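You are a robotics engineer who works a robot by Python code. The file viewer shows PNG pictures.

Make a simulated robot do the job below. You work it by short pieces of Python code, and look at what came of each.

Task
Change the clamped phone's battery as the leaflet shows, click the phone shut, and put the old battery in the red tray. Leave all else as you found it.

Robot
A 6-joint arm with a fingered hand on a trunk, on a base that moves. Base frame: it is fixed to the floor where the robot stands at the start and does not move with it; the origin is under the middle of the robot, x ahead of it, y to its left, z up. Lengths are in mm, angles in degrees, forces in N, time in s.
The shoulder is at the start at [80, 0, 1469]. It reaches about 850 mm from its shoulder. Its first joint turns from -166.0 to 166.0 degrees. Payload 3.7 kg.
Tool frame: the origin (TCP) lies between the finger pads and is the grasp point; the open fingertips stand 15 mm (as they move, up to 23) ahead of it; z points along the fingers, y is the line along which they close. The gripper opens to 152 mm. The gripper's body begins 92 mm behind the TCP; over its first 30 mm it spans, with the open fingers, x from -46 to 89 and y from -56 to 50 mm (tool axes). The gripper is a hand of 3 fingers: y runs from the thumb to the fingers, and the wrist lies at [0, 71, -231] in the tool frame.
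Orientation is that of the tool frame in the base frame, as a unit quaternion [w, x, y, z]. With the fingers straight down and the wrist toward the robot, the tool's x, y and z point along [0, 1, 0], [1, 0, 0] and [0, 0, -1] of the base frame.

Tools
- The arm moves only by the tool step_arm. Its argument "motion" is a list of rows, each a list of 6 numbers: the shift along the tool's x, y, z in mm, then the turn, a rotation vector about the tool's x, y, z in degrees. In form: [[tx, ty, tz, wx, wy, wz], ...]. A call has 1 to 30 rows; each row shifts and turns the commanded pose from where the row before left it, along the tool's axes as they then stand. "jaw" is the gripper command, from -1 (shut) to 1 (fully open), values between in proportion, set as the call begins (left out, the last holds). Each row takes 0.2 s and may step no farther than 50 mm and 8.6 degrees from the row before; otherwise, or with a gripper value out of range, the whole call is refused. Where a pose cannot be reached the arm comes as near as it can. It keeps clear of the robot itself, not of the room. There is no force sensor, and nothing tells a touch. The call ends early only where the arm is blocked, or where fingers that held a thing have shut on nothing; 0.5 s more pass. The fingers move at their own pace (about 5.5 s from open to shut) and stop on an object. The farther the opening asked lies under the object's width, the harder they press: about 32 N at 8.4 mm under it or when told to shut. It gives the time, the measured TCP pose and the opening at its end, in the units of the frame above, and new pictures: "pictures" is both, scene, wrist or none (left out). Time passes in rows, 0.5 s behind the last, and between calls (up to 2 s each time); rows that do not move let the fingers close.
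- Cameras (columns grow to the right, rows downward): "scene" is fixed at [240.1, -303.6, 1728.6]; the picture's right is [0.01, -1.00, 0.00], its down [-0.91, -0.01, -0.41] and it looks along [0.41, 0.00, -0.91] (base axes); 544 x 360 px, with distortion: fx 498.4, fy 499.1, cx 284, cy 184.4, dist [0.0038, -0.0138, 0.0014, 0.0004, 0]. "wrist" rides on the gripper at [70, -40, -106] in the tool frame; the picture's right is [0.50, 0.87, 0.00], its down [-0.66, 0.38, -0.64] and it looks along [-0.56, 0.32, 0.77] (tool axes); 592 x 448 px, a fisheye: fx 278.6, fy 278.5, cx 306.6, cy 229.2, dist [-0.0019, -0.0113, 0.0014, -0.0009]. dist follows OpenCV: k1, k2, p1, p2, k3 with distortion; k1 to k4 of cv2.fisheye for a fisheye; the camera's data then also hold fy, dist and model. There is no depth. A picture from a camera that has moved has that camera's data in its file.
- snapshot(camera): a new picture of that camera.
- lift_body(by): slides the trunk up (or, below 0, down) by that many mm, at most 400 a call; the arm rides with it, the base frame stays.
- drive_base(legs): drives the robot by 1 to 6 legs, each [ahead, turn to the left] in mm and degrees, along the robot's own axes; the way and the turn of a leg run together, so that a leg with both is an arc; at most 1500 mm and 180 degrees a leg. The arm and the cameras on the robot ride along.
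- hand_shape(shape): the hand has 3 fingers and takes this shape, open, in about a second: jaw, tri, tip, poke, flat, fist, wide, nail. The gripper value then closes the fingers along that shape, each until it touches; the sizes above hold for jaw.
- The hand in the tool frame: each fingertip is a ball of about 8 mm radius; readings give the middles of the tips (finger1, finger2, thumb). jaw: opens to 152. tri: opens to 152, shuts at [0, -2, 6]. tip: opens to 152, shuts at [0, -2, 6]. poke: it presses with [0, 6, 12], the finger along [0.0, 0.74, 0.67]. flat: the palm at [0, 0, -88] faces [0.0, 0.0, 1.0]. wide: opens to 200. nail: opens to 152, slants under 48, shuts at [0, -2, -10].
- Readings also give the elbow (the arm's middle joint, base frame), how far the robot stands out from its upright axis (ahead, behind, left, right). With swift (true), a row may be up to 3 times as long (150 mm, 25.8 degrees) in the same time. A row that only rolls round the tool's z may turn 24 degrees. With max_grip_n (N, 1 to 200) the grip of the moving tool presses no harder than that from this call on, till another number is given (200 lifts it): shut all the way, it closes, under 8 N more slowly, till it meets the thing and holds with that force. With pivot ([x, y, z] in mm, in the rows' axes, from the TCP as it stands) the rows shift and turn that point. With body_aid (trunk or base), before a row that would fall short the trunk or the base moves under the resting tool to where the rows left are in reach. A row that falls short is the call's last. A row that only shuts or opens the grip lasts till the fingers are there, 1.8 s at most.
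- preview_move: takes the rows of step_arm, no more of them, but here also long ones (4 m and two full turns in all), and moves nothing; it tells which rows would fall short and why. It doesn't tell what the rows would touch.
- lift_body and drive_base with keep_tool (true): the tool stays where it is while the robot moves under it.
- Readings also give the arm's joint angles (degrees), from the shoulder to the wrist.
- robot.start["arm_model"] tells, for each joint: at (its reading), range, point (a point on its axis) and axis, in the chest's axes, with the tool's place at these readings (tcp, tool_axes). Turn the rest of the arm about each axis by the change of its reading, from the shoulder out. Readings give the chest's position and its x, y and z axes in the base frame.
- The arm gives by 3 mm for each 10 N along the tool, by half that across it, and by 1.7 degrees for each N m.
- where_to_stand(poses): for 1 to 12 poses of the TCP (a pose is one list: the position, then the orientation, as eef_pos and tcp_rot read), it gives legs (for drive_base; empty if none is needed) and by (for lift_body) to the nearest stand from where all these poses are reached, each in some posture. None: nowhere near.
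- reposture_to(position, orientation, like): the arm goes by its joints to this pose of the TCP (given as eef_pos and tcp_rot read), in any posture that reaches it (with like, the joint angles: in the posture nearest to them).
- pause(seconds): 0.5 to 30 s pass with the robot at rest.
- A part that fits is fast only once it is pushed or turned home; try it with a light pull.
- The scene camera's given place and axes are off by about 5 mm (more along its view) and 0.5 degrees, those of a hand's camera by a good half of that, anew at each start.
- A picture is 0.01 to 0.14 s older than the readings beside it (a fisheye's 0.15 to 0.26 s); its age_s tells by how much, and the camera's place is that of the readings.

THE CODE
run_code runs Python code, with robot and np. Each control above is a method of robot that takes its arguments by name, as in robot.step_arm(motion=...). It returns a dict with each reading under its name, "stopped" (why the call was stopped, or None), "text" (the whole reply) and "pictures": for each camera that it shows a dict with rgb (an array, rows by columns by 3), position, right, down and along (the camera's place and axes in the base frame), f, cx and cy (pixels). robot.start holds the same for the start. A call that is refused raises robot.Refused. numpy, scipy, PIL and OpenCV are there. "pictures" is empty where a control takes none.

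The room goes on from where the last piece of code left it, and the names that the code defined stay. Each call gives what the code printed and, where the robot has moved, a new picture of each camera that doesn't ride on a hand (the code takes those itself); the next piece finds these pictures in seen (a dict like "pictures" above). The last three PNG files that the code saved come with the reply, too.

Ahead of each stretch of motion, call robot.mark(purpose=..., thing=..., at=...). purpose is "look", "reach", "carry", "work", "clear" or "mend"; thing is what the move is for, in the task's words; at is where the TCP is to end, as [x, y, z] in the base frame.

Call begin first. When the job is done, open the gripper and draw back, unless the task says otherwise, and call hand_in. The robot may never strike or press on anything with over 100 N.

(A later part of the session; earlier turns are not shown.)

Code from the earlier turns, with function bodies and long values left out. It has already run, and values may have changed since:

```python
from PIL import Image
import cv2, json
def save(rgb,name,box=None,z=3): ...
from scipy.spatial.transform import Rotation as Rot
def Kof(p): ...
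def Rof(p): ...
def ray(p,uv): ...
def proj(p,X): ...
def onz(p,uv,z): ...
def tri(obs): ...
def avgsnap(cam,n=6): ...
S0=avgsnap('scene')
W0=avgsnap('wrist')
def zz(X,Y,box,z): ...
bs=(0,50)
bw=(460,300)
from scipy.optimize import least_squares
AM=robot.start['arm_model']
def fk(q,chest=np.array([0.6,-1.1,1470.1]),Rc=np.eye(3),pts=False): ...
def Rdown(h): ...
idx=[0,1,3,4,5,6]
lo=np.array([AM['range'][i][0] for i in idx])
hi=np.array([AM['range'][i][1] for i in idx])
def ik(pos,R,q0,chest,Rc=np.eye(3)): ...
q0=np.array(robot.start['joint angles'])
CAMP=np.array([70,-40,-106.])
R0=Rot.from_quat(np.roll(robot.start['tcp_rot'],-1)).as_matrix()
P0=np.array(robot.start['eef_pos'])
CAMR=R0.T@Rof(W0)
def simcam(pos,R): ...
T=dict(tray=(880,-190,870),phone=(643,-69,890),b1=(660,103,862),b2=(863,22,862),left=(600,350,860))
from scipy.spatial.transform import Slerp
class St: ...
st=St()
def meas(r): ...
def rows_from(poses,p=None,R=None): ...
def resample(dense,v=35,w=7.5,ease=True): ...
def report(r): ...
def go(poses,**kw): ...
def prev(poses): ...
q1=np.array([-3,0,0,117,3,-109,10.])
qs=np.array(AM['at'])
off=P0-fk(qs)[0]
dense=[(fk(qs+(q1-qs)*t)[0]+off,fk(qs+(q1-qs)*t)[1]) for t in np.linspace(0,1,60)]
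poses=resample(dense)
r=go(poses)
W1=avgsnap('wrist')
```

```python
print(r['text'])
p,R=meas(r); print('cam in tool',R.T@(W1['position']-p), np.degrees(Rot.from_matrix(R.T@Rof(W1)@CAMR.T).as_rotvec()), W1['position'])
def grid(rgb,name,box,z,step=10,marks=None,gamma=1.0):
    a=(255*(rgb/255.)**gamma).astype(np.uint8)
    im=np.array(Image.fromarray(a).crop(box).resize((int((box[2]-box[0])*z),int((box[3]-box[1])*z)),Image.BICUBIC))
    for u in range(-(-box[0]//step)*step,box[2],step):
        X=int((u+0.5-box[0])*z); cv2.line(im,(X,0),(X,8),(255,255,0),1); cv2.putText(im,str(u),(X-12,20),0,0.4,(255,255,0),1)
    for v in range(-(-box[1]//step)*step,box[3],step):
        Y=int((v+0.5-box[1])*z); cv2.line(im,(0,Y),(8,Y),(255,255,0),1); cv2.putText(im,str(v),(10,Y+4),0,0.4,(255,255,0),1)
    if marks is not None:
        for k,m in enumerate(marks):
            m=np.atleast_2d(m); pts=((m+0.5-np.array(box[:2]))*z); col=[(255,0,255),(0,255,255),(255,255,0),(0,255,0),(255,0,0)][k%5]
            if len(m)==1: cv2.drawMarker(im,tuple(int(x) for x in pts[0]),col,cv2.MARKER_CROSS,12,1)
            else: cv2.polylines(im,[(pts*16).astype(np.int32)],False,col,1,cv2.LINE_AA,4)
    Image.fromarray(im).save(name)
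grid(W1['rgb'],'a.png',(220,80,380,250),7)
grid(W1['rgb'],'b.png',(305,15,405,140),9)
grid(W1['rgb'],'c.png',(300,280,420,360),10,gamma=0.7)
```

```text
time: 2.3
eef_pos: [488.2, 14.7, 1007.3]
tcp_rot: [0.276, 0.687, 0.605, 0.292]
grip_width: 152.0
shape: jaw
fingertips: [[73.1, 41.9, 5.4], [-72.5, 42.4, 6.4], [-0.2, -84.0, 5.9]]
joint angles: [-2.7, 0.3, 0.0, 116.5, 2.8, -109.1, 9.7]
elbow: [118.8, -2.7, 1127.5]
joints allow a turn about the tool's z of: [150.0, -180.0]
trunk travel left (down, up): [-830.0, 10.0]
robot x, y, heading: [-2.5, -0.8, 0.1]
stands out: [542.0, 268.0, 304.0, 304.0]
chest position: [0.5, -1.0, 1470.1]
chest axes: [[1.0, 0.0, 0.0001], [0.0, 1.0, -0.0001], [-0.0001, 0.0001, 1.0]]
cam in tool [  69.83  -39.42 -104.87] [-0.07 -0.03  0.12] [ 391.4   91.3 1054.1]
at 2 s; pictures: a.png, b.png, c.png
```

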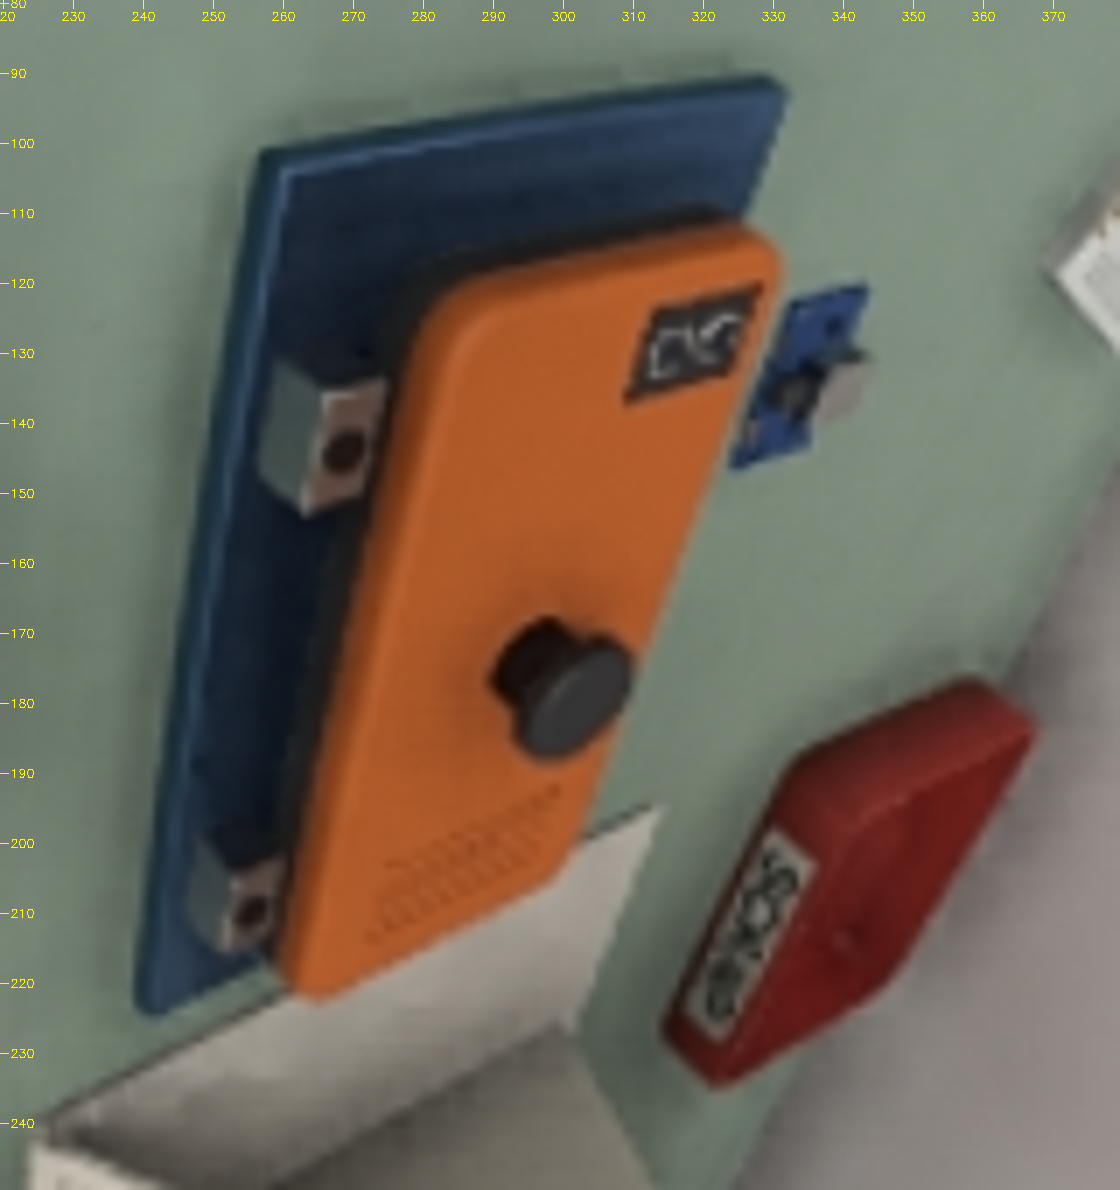

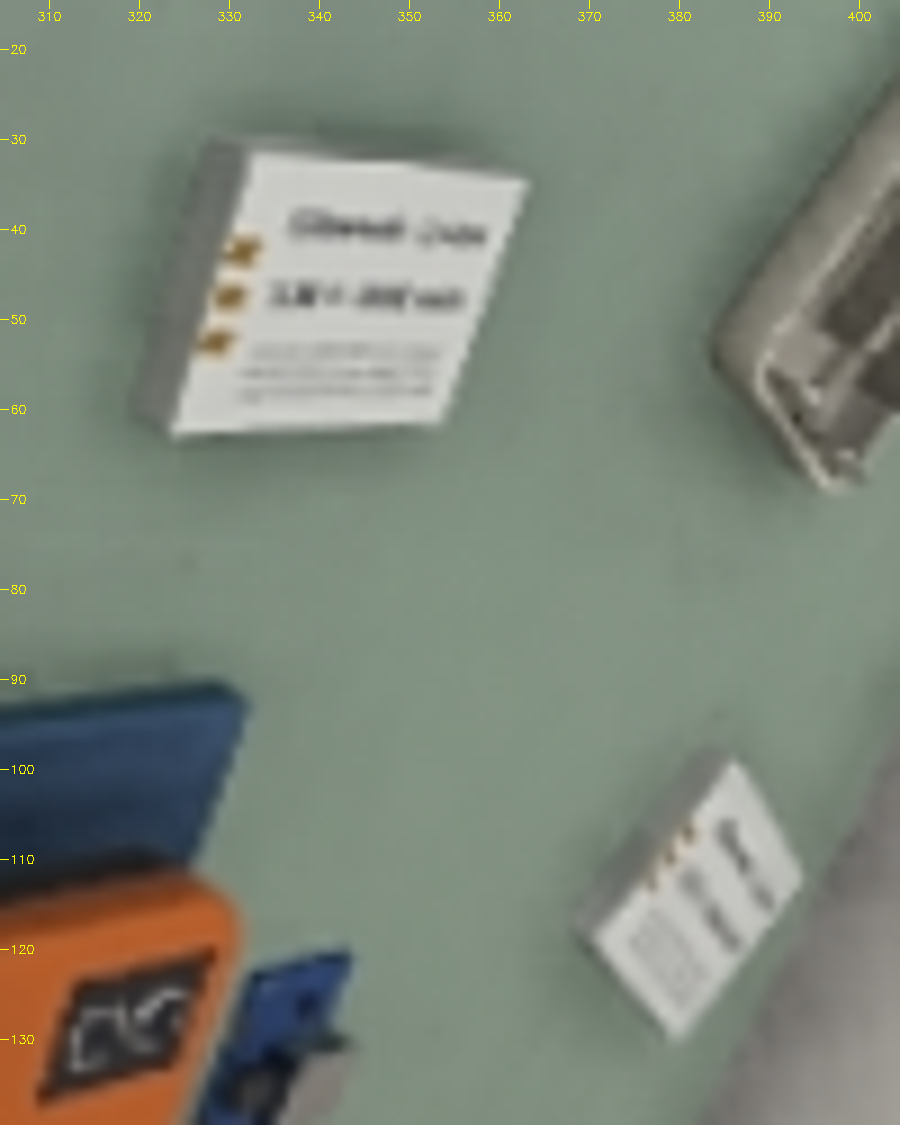

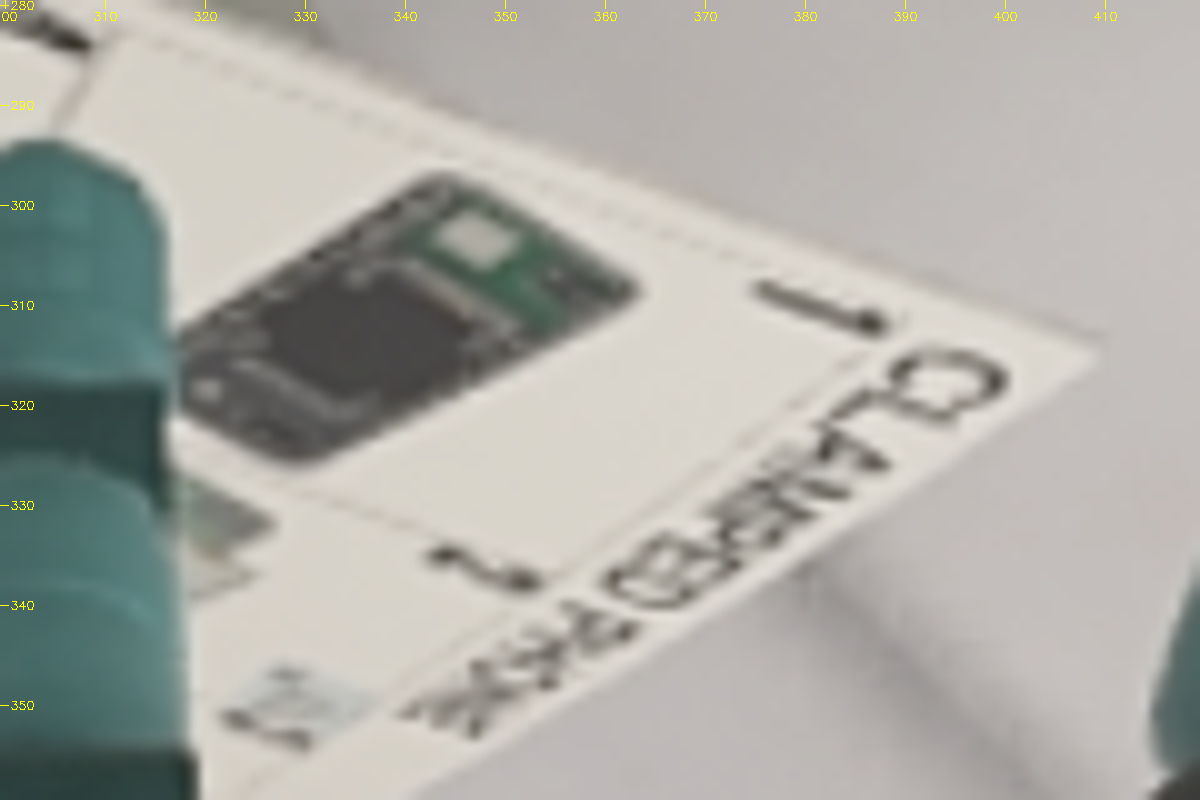

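```python
ba=(220,80); bb=(305,15)
def A(X,Y): return zz(X,Y,ba,7)
def B(X,Y): return zz(X,Y,bb,9)
print('plate bottom',tri([(W1,A(258,148)),(W0,zz(750,325,bw,7))]))
print('plate top',tri([(W1,A(285,175)),(W0,zz(757,370,bw,7))]))
print('knob top',tri([(W1,A(577,705)),(W0,zz(487,835,bw,7))]))
print('clamp',tri([(W1,A(327,392)),(W0,zz(625,578,bw,7))]),tri([(W1,A(303,515)),(W0,zz(510,645,bw,7))]))
print('leaf top',tri([(W1,(409.5,314)),(S0,(196.5,45))]),'leaf bottom',tri([(W1,A(30,1140)),(S0,zz(1148,765,bs,5))]))
for zt in (855,860):
    print(zt)
    print('tray bottom',[onz(W1,A(*a),zt).round() for a in [(785,765),(975,672),(660,1030)]])
    print('tray top',[onz(W1,A(*a),zt+27).round() for a in [(845,830),(1040,728),(715,1092),(895,985)]])
    b1=[onz(W1,B(*a),zt+5) for a in [(252,152),(530,180),(442,424),(170,438)]]
    b2=[onz(W1,B(*a),zt+5) for a in [(735,760),(805,878),(676,1043),(593,940)]]
    for b in (b1,b2): print(np.array(b).round(1).tolist(),[round(np.linalg.norm(b[i]-b[(i+1)%4]),1) for i in range(4)])
    print('leaf foot',[onz(W1,A(*a),zt).round() for a in [(665,803),(575,1030),(30,1130)]])
for q in ([(324,547),(424,528),(438,652),(336,674)],[(645,88),(744,113),(674,246),(570,215)]):
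    b=[onz(S0,zz(*a,bs,5),862) for a in q]; print([round(np.linalg.norm(b[i]-b[(i+1)%4]),1) for i in range(4)])
```

```text
plate bottom (array([576.53,   5.67, 856.84]), [0.49, 0.49])
plate top (array([577.65,   4.14, 862.83]), [0.41, 0.41])
knob top (array([647.97, -75.73, 902.64]), [0.2, 0.2])
clamp (array([587.36, -25.08, 876.93]), [0.25, 0.25]) (array([592.39, -46.72, 876.65]), [0.5, 0.5])
leaf top (array([ 739.27, -171.42, 1123.58]), [5.03, 5.03]) leaf bottom (array([ 588.35, -199.58,  867.82]), [1.04, 1.04])
855
tray bottom [array([ 850., -174.,  855.]), array([ 945., -155.,  855.]), array([ 871., -293.,  855.])]
tray top [array([ 848., -176.,  882.]), array([ 950., -158.,  882.]), array([ 873., -298.,  882.]), array([ 977., -286.,  882.])]
[[635.7, 97.6, 860.0], [690.4, 111.7, 860.0], [699.7, 74.2, 860.0], [646.1, 59.8, 860.0]] [np.float64(56.6), np.float64(38.6), np.float64(55.5), np.float64(39.2)]
[[846.5, 36.6, 860.0], [911.8, 15.1, 860.0], [896.6, -29.5, 860.0], [831.1, -6.7, 860.0]] [np.float64(68.8), np.float64(47.2), np.float64(69.3), np.float64(45.9)]
leaf foot [array([ 793., -175.,  855.]), array([ 813., -270.,  855.]), array([ 600., -216.,  855.])]
860
tray bottom [array([ 838., -167.,  860.]), array([ 931., -149.,  860.]), array([ 859., -284.,  860.])]
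tray top [array([ 834., -168.,  887.]), array([ 934., -151.,  887.]), array([ 859., -287.,  887.]), array([ 960., -275.,  887.])]
[[629.4, 97.5, 865.0], [682.7, 111.2, 865.0], [691.7, 74.6, 865.0], [639.5, 60.6, 865.0]] [np.float64(55.1), np.float64(37.6), np.float64(54.1), np.float64(38.2)]
[[834.8, 38.0, 865.0], [898.4, 17.1, 865.0], [883.6, -26.4, 865.0], [819.8, -4.2, 865.0]] [np.float64(67.0), np.float64(46.0), np.float64(67.5), np.float64(44.8)]
leaf foot [array([ 783., -168.,  860.]), array([ 802., -261.,  860.]), array([ 594., -208.,  860.])]
[np.float64(38.6), np.float64(55.3), np.float64(38.6), np.float64(56.2)]
[np.float64(45.6), np.float64(70.4), np.float64(47.7), np.float64(68.6)]
at 2 s; pictures: none, as the robot has not moved
```

```python
TH=12.0
def UV(u,v,z=0,th=None):
    t=np.radians(TH if th is None else th); return np.array([u*np.cos(t)-v*np.sin(t),u*np.sin(t)+v*np.cos(t),z])
def toUV(p):
    t=np.radians(TH); p=np.array(p); return np.array([p[0]*np.cos(t)+p[1]*np.sin(t),-p[0]*np.sin(t)+p[1]*np.cos(t),p[2]])
def lean(R,toward,ang): # the wrist leans toward that heading
    a=np.radians(toward); ax=np.cross([0,0,1.],[np.cos(a),np.sin(a),0]); return Rot.from_rotvec(ax*np.radians(ang)).as_matrix()@R
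def Rz(a): return Rot.from_euler('z',a,degrees=True).as_matrix()
print('leg',onz(S0,(95,318),0),onz(S0,(75,305),0))
print('base rim',[onz(W0,(a[0]/2,a[1]/2),z).round() for z in (150,250) for a in [(370,215),(600,60),(300,92),(335,0)]])
leafpts=np.array([UV(542+t*148,-330-s,856+t*268) for t in np.linspace(0,1,30) for s in (0,20,40,80,120)])
def segd(a,b,P):
    t=np.clip((P-a)@(b-a)/((b-a)@(b-a)),0,1); return np.linalg.norm(P-a-t[:,None]*(b-a),axis=1).min()
def evalstand(bx,by,h,dzn,dzf):
    print('stand',bx,by,h,dzn,dzf,'leg',np.hypot(bx-520,by-338).round())
    L=[('knob',UV(618,-209,900),Rdown(125),dzn),('knob+',UV(618,-209,990),Rdown(125),dzn),('cov',UV(585,0,880),Rdown(125),dzn),('cov+',UV(585,0,940),Rdown(125),dzn),
       ('ph',UV(618,-225,885),Rdown(102),dzn),('ph+',UV(618,-225,950),Rdown(102),dzn),('phf+',UV(618,-225,950),Rdown(102),dzf),('coil',UV(735,-115,870),Rdown(102),dzn),('onb1+',UV(671,-70,920),Rdown(102),dzn),
       ('b2',np.array([870,4,870.]),Rdown(160),dzf),('b2+',np.array([870,4,930.]),Rdown(160),dzf),('b2alt',np.array([870,4,870.]),Rdown(100),dzf),
       ('tray',UV(843,-412,885),lean(Rdown(120),130,15),dzf),('tray+',UV(843,-412,925),lean(Rdown(120),130,15),dzf)]
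    for nm,pos,R,dz in L:
        ch=np.array([bx,by,1470.+dz]); q,e=ik(pos,R,[0,20,0,70,-30,-70,-110],ch,Rz(h)); P=fk(q,ch,Rz(h),True)
        print('  ',nm,q.round(0),round(e,1),'leaf',round(segd(P[4],P[5],leafpts)))
evalstand(280,50,10,0,-130)
evalstand(290,20,4,-100,-100)
```

```text
leg [517.34 339.45   0.  ] [560.42 415.17   0.  ]
base rim [array([  77., -287.,  150.]), array([268.,  46., 150.]), array([ -99., -151.,  150.]), array([-103.,   -8.,  150.]), array([ 105., -243.,  250.]), array([271.,  46., 250.]), array([ -47., -125.,  250.]), array([-51.,  -2., 250.])]
stand 280 50 10 0 -130 leg 375.0
   knob [  28.   -6.    0.  105.  -25.  -67. -140.] 0.0 leaf 207
   knob+ [  28.   -3.    0.  122.  -23.  -85. -148.] 0.0 leaf 232
   cov [-24. -15.   0. 108. -40. -92. -93.] 0.0 leaf 404
   cov+ [ -24.  -15.    0.  121.  -41. -102. -101.] 0.0 leaf 413
   ph [  27.   -1.    0.   96.  -35.  -76. -116.] 0.0 leaf 185
   ph+ [  27.   -1.    0.  110.  -34.  -87. -124.] 0.0 leaf 198
   phf+ [  27.    9.    0.  129.  -37. -111. -141.] 0.0 leaf 198
   coil [  3.  13.   0.  75. -40. -85. -92.] 0.0 leaf 289
   onb1+ [  -4.    1.    0.  101.  -41. -101.  -96.] 0.0 leaf 332
   b2 [  15.   27.    0.   81.  -11.  -70. -164.] 0.0 leaf 215
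   b2+ [  15.   30.    0.   89.  -10.  -81. -166.] 0.0 leaf 212
   b2alt [   9.   37.    0.   62.  -39.  -92. -103.] 0.0 leaf 254
   tray [  31.   41.    0.   53.  -38.  -52. -128.] 0.0 leaf 95
   tray+ [  31.   41.    0.   61.  -35.  -59. -134.] 0.0 leaf 88
stand 290 20 4 -100 -100 leg 392.0
   knob [  14.   -6.    0.  127.  -27.  -90. -143.] 0.0 leaf 207
   knob+ [  14.    4.    0.  140.  -29. -110. -153.] 0.0 leaf 232
   cov [ -40.  -10.    0.  126.  -44. -115. -101.] 0.0 leaf 365
   cov+ [ -36.  -11.    0.  138.  -45. -115. -111.] 27.6 leaf 367
   ph [  14.   -2.    0.  119.  -37.  -98. -124.] 0.0 leaf 185
   ph+ [  14.    3.    0.  129.  -39. -109. -133.] 0.0 leaf 198
   phf+ [  14.    3.    0.  129.  -39. -109. -133.] 0.0 leaf 198
   coil [  -9.   13.    0.   97.  -42. -106. -102.] 0.0 leaf 284
   onb1+ [ -17.    3.    0.  119.  -45. -115. -106.] 20.1 leaf 322
   b2 [   4.   24.    0.   80.  -14.  -66. -158.] 0.0 leaf 210
   b2+ [   4.   26.    0.   89.  -13.  -78. -161.] 0.0 leaf 207
   b2alt [ -2.  35.   0.  60. -40. -91. -97.] 0.0 leaf 242
   tray [  22.   36.    0.   57.  -41.  -53. -123.] 0.0 leaf 90
   tray+ [  22.   36.    0.   65.  -38.  -60. -130.] 0.0 leaf 83
at 2 s; pictures: none, as the robot has not moved
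```

```python
evalstand(272,33,14,0,-150)
robot.mark(purpose='reach',thing="the clamped phone",at=[742,166,1007])
r=robot.drive_base(legs=[[277,14]]); print(r['text'])
print({k:v for k,v in r['pictures']['scene'].items() if k!='rgb'})
st.p,st.R=meas(r); st.r=r
W2=avgsnap('wrist'); W2['r']=r; save(W2['rgb'],'a.png',None,2.5)
```

```text
stand 272 33 14 0 -150 leg 393.0
   knob [  29.   -5.    0.  104.  -26.  -68. -137.] 0.0 leaf 207
   knob+ [  29.   -3.    0.  121.  -24.  -86. -146.] 0.0 leaf 232
   cov [-21. -13.   0. 106. -40. -93. -92.] 0.0 leaf 402
   cov+ [ -21.  -12.    0.  119.  -41. -103. -101.] 0.0 leaf 411
   ph [  29.   -0.    0.   95.  -36.  -77. -114.] 0.0 leaf 185
   ph+ [  29.    0.    0.  108.  -35.  -89. -122.] 0.0 leaf 198
   phf+ [  29.   12.    0.  130.  -39. -115. -143.] 1.6 leaf 199
   coil [  5.  15.   0.  72. -40. -85. -91.] 0.0 leaf 288
   onb1+ [  -2.    3.    0.   98.  -41. -102.  -95.] 0.0 leaf 332
   b2 [  17.   29.    0.   82.  -11.  -73. -163.] 0.0 leaf 214
   b2+ [  17.   33.    0.   89.  -11.  -83. -166.] 0.0 leaf 210
   b2alt [  12.   40.    0.   62.  -40.  -94. -104.] 0.0 leaf 252
   tray [  34.   42.    0.   55.  -38.  -56. -129.] 0.0 leaf 94
   tray+ [  34.   43.    0.   63.  -35.  -62. -135.] 0.0 leaf 86
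time: 4.9
eef_pos: [746.5, 174.1, 1007.0]
tcp_rot: [0.237, 0.604, 0.688, 0.326]
grip_width: 152.0
shape: jaw
fingertips: [[73.1, 41.9, 5.4], [-72.5, 42.4, 6.4], [-0.2, -84.0, 5.9]]
joint angles: [-2.6, 0.3, 0.0, 116.4, 2.9, -108.7, 9.6]
elbow: [390.7, 66.2, 1128.4]
trunk travel left (down, up): [-830.0, 10.0]
robot x, y, heading: [275.9, 33.1, 14.7]
stands out: [542.0, 268.0, 304.0, 304.0]
chest position: [277.6, 35.9, 1468.6]
chest axes: [[0.9674, 0.2532, -0.0002], [-0.2532, 0.9674, -0.0001], [0.0002, 0.0001, 1.0]]
{'position': array([ 240.1, -303.6, 1728.6]), 'right': array([ 0.01, -1.  ,  0.  ]), 'down': array([-0.91, -0.01, -0.41]), 'along': array([ 0.41,  0.  , -0.91]), 'f': 498.4, 'cx': 284.0, 'cy': 184.4, 'fy': 499.1, 'dist': array([ 0.  , -0.01,  0.  ,  0.  ,  0.  ]), 'model': 'radial', 'age_s': 0.092}
at 5 s; pictures: scene, a.png
```

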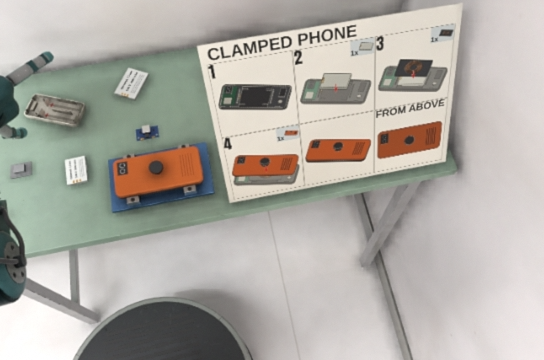

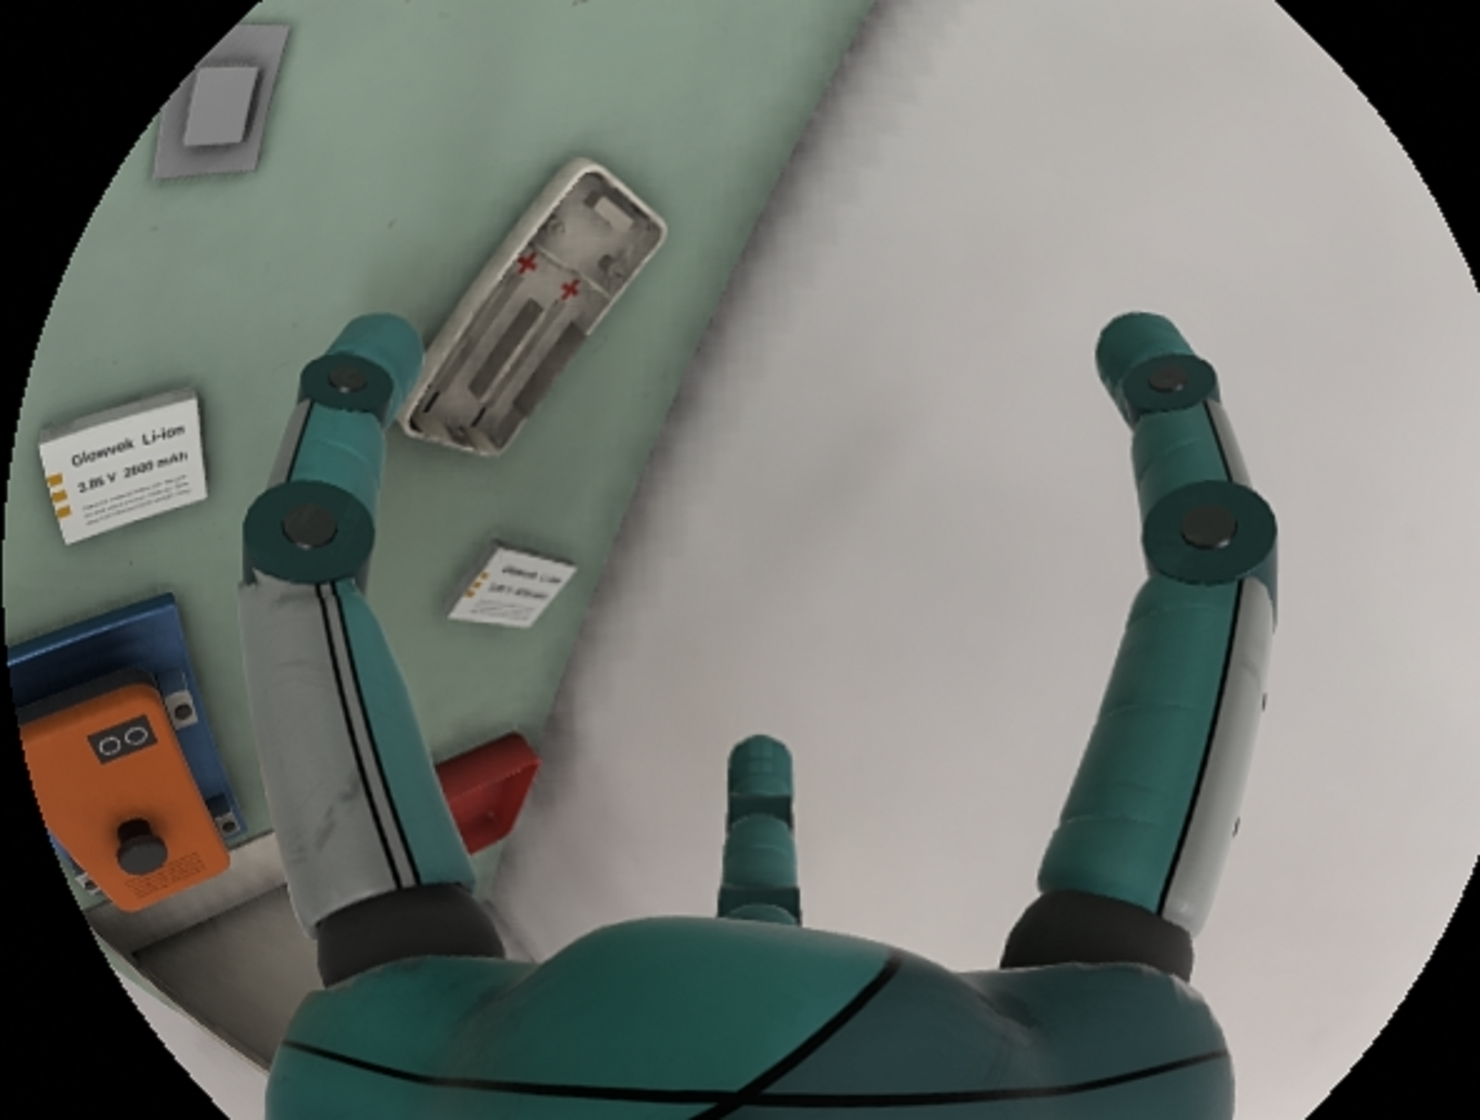

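```python
def F(X,Y,z=2.5): return zz(X,Y,(0,0),z)
print('knob',tri([(W1,A(577,705)),(W2,F(141,853))]),tri([(W1,A(577,705)),(W2,F(141,853)),(W0,zz(487,835,bw,7))]))
for a,b in zip([(252,152),(530,180),(442,424),(170,438)],[(40,443),(197,399),(207,498),(67,546)]): print('b1',tri([(W1,B(*a)),(W2,F(*b))]))
for a,b in zip([(735,760),(805,878),(676,1043),(593,940)],[(498,546),(578,566),(529,628),(448,618)]): print('b2',tri([(W1,B(*a)),(W2,F(*b))]))
def chest(): return np.array(st.r['chest position']),np.array(st.r['chest axes']).T
def ikc(p,R,q0=None):
    c,Rc=chest(); return ik(np.array(p,float),R,st.r['joint angles'] if q0 is None else q0,c,Rc)
def jointpath(p1,R1,qg=None,n=60):
    c,Rc=chest(); qa,ea=ikc(st.p,st.R); qb,eb=ikc(p1,R1,qg); print('ik',qa.round(),ea.round(2),qb.round(),eb.round(2))
    return [fk(qa+(qb-qa)*t,c,Rc) for t in np.linspace(0,1,n)]
def jaw(w): return float(np.clip(2*w/152-1,-1,1))
KN=np.array([648,-76.]); HK=122
poses=resample(jointpath(np.r_[KN,965],Rdown(HK),[29,-3,0,121,-24,-86,-146]))
print([a[0].round().tolist() for a in poses]); prev(poses)
```

```text
knob (array([646.26, -74.45, 902.4 ]), [1.3, 1.3]) (array([646.29, -74.72, 902.39]), [1.2, 1.41, 0.31])
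b1 (array([627.8 ,  97.88, 865.78]), [0.57, 0.57])
b1 (array([679.01, 111.37, 866.95]), [0.59, 0.59])
b1 (array([688.25,  75.22, 866.69]), [0.58, 0.58])
b1 (array([637.07,  61.18, 866.54]), [0.36, 0.36])
b2 (array([831.3 ,  39.01, 865.37]), [1.2, 1.2])
b2 (array([896.57,  17.88, 864.58]), [1.19, 1.19])
b2 (array([881.45, -25.7 , 865.31]), [0.52, 0.52])
b2 (array([817.61,  -3.66, 865.87]), [0.1, 0.1])
ik [  -3.    0.    0.  117.    3. -109.    9.] 0.0 [  30.   -4.    0.  117.  -26.  -82. -141.] 0.0
[[750.0, 171.0, 1008.0], [756.0, 166.0, 1011.0], [759.0, 159.0, 1012.0], [761.0, 151.0, 1012.0], [761.0, 143.0, 1010.0], [759.0, 133.0, 1008.0], [755.0, 121.0, 1004.0], [750.0, 109.0, 1000.0], [743.0, 95.0, 995.0], [735.0, 79.0, 989.0], [727.0, 62.0, 984.0], [717.0, 44.0, 978.0], [706.0, 24.0, 974.0], [694.0, 3.0, 969.0], [682.0, -19.0, 966.0], [669.0, -41.0, 965.0], [655.0, -64.0, 965.0], [648.0, -76.0, 965.0]]
every row is in reach
fingertips at the last pose, as now bent (base frame): [[564.0, -79.0, 959.0], [687.0, -2.0, 959.0], [692.0, -147.0, 959.0]]
at 5 s; pictures: scene
```

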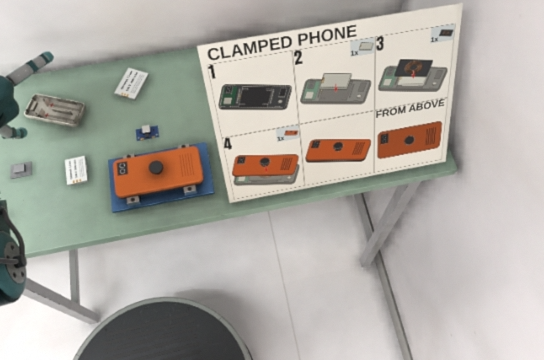

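```python
KN=np.array([646,-74.5])
poses=resample(jointpath(np.r_[KN,960],Rdown(HK),[29,-3,0,121,-24,-86,-146]))
robot.mark(purpose='reach',thing="the knob of the phone's cover",at=[646,-74.5,895])
r=robot.hand_shape(shape='nail'); report(r)
def shot(n=5):
    W=avgsnap('wrist',n); W['r']=st.r; W['cmd']=(st.p.copy(),st.R.copy()); return W
r=go(poses[:12],jaw=jaw(62)); W3=shot(); save(W3['rgb'],'a.png',None,2.5)
r=go(poses[12:],jaw=jaw(42)); W4=shot(); save(W4['rgb'],'b.png',None,2.5)
```

```text
ik [  -3.    0.    0.  117.    3. -109.    9.] 0.0 [  30.   -5.    0.  117.  -26.  -81. -141.] 0.0
t 5.8 stop None | pos [ 746.1  174.  1007.2] err [-0.4 -0.1  0.2] roterr(base) [0. 0. 0.] w 152.0 tips [[73.1, 41.9, 5.4], [-72.5, 42.4, 6.4], [-0.2, -84.0, 5.9]] q [-2.6, 0.3, 0.0, 116.4, 2.9, -108.7, 9.6] chest [277.2, 35.6, 1468.6]
t 8.6 stop None | pos [715.   45.9 972.3] err [ 0.   1.9 -2.4] roterr(base) [0.13 0.03 0.09] w 61.2 tips [[34.3, 19.9, -0.7], [-34.4, 18.2, -0.1], [-0.3, -40.0, -0.1]] q [20.2, -3.4, 0.0, 115.9, -17.3, -88.7, -94.9] chest [277.2, 35.6, 1468.6]
t 10.2 stop None | pos [647.8 -74.  958.9] err [ 1.8  0.5 -1.1] roterr(base) [0.22 0.06 0.05] w 40.7 tips [[24.8, 14.3, -10.3], [-23.5, 13.4, -9.3], [0.9, -29.2, -8.9]] q [30.4, -4.3, 0.0, 115.9, -25.9, -80.9, -140.6] chest [277.3, 35.6, 1468.6]
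at 10 s; pictures: scene, a.png, b.png
```

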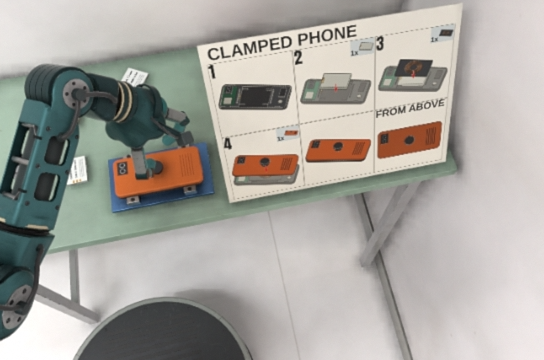

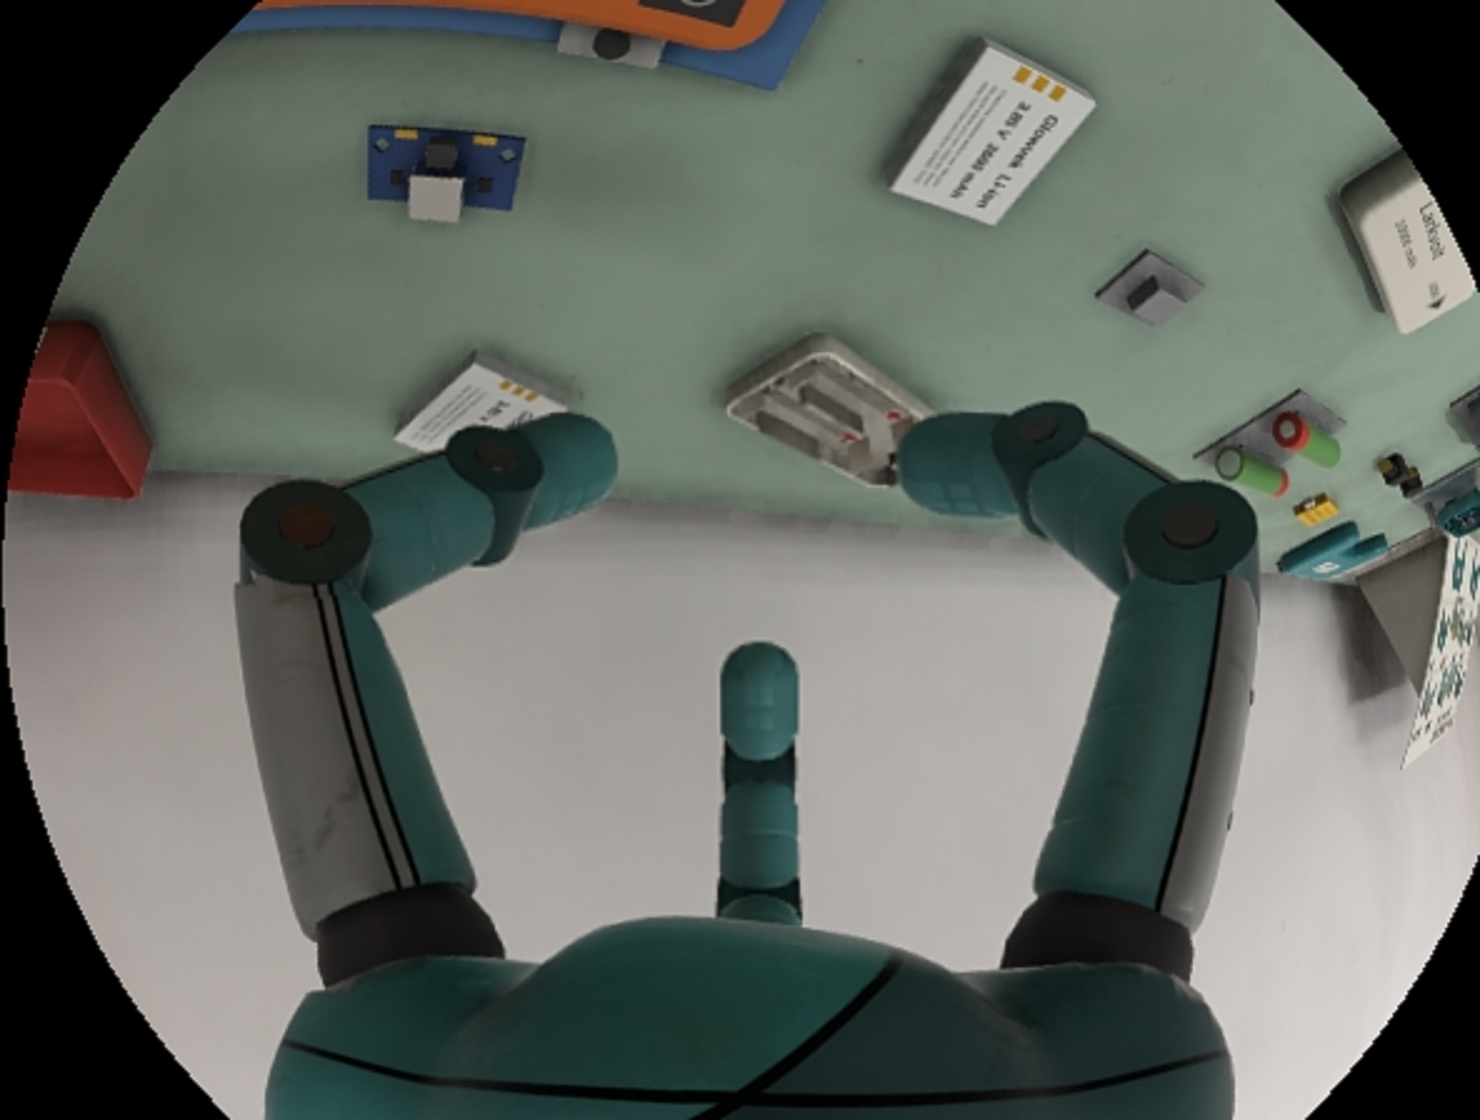

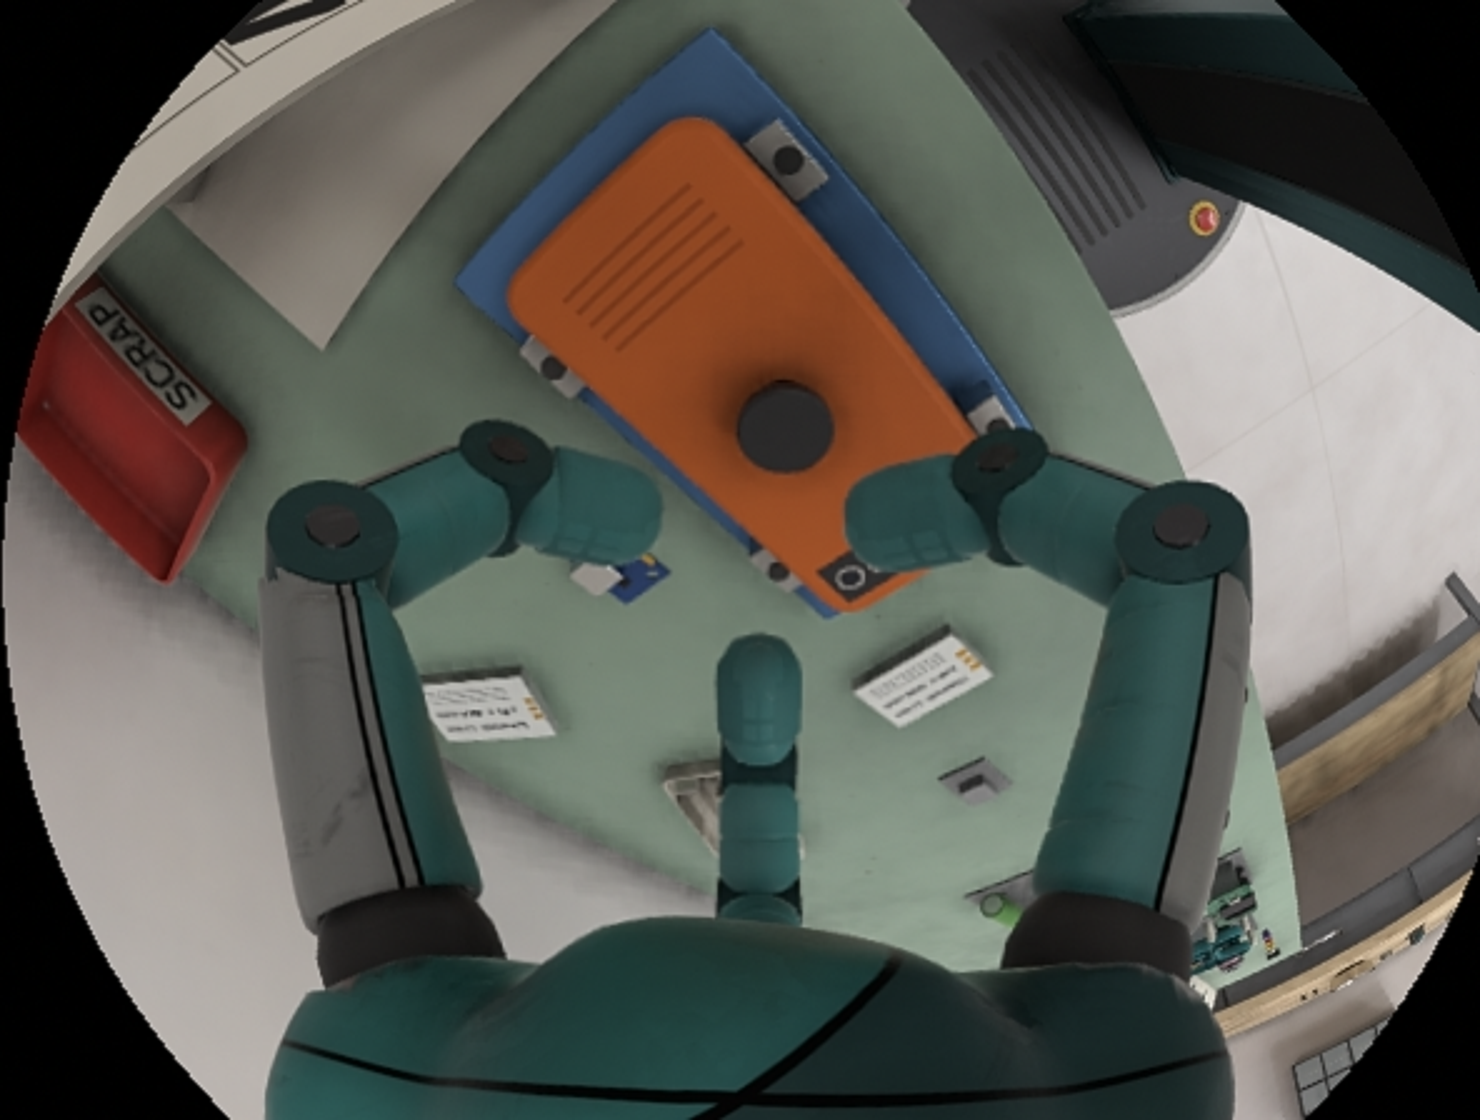

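```python
for W in (W1,W2,W3,W4):
    p,R=meas(W['r']); print('cam in tool',R.T@(W['position']-p), np.degrees(Rot.from_matrix(R.T@Rof(W)@CAMR.T).as_rotvec()))
grid(W3['rgb'],'a.png',(130,0,500,200),4,20,gamma=0.8)
grid(W4['rgb'],'b.png',(110,0,430,330),4,20,gamma=0.7)
grid(W2['rgb'],'c.png',(0,0,280,370),4,20,gamma=0.8)
```

```text
cam in tool [  69.83  -39.42 -104.87] [-0.07 -0.03  0.12]
cam in tool [  67.79  -40.39 -105.55] [0.02 0.01 0.08]
cam in tool [  71.35  -42.31 -105.65] [-0.    0.06 -0.  ]
cam in tool [  70.31  -42.93 -106.24] [-0.01  0.27  0.18]
at 10 s; pictures: a.png, b.png, c.png
```

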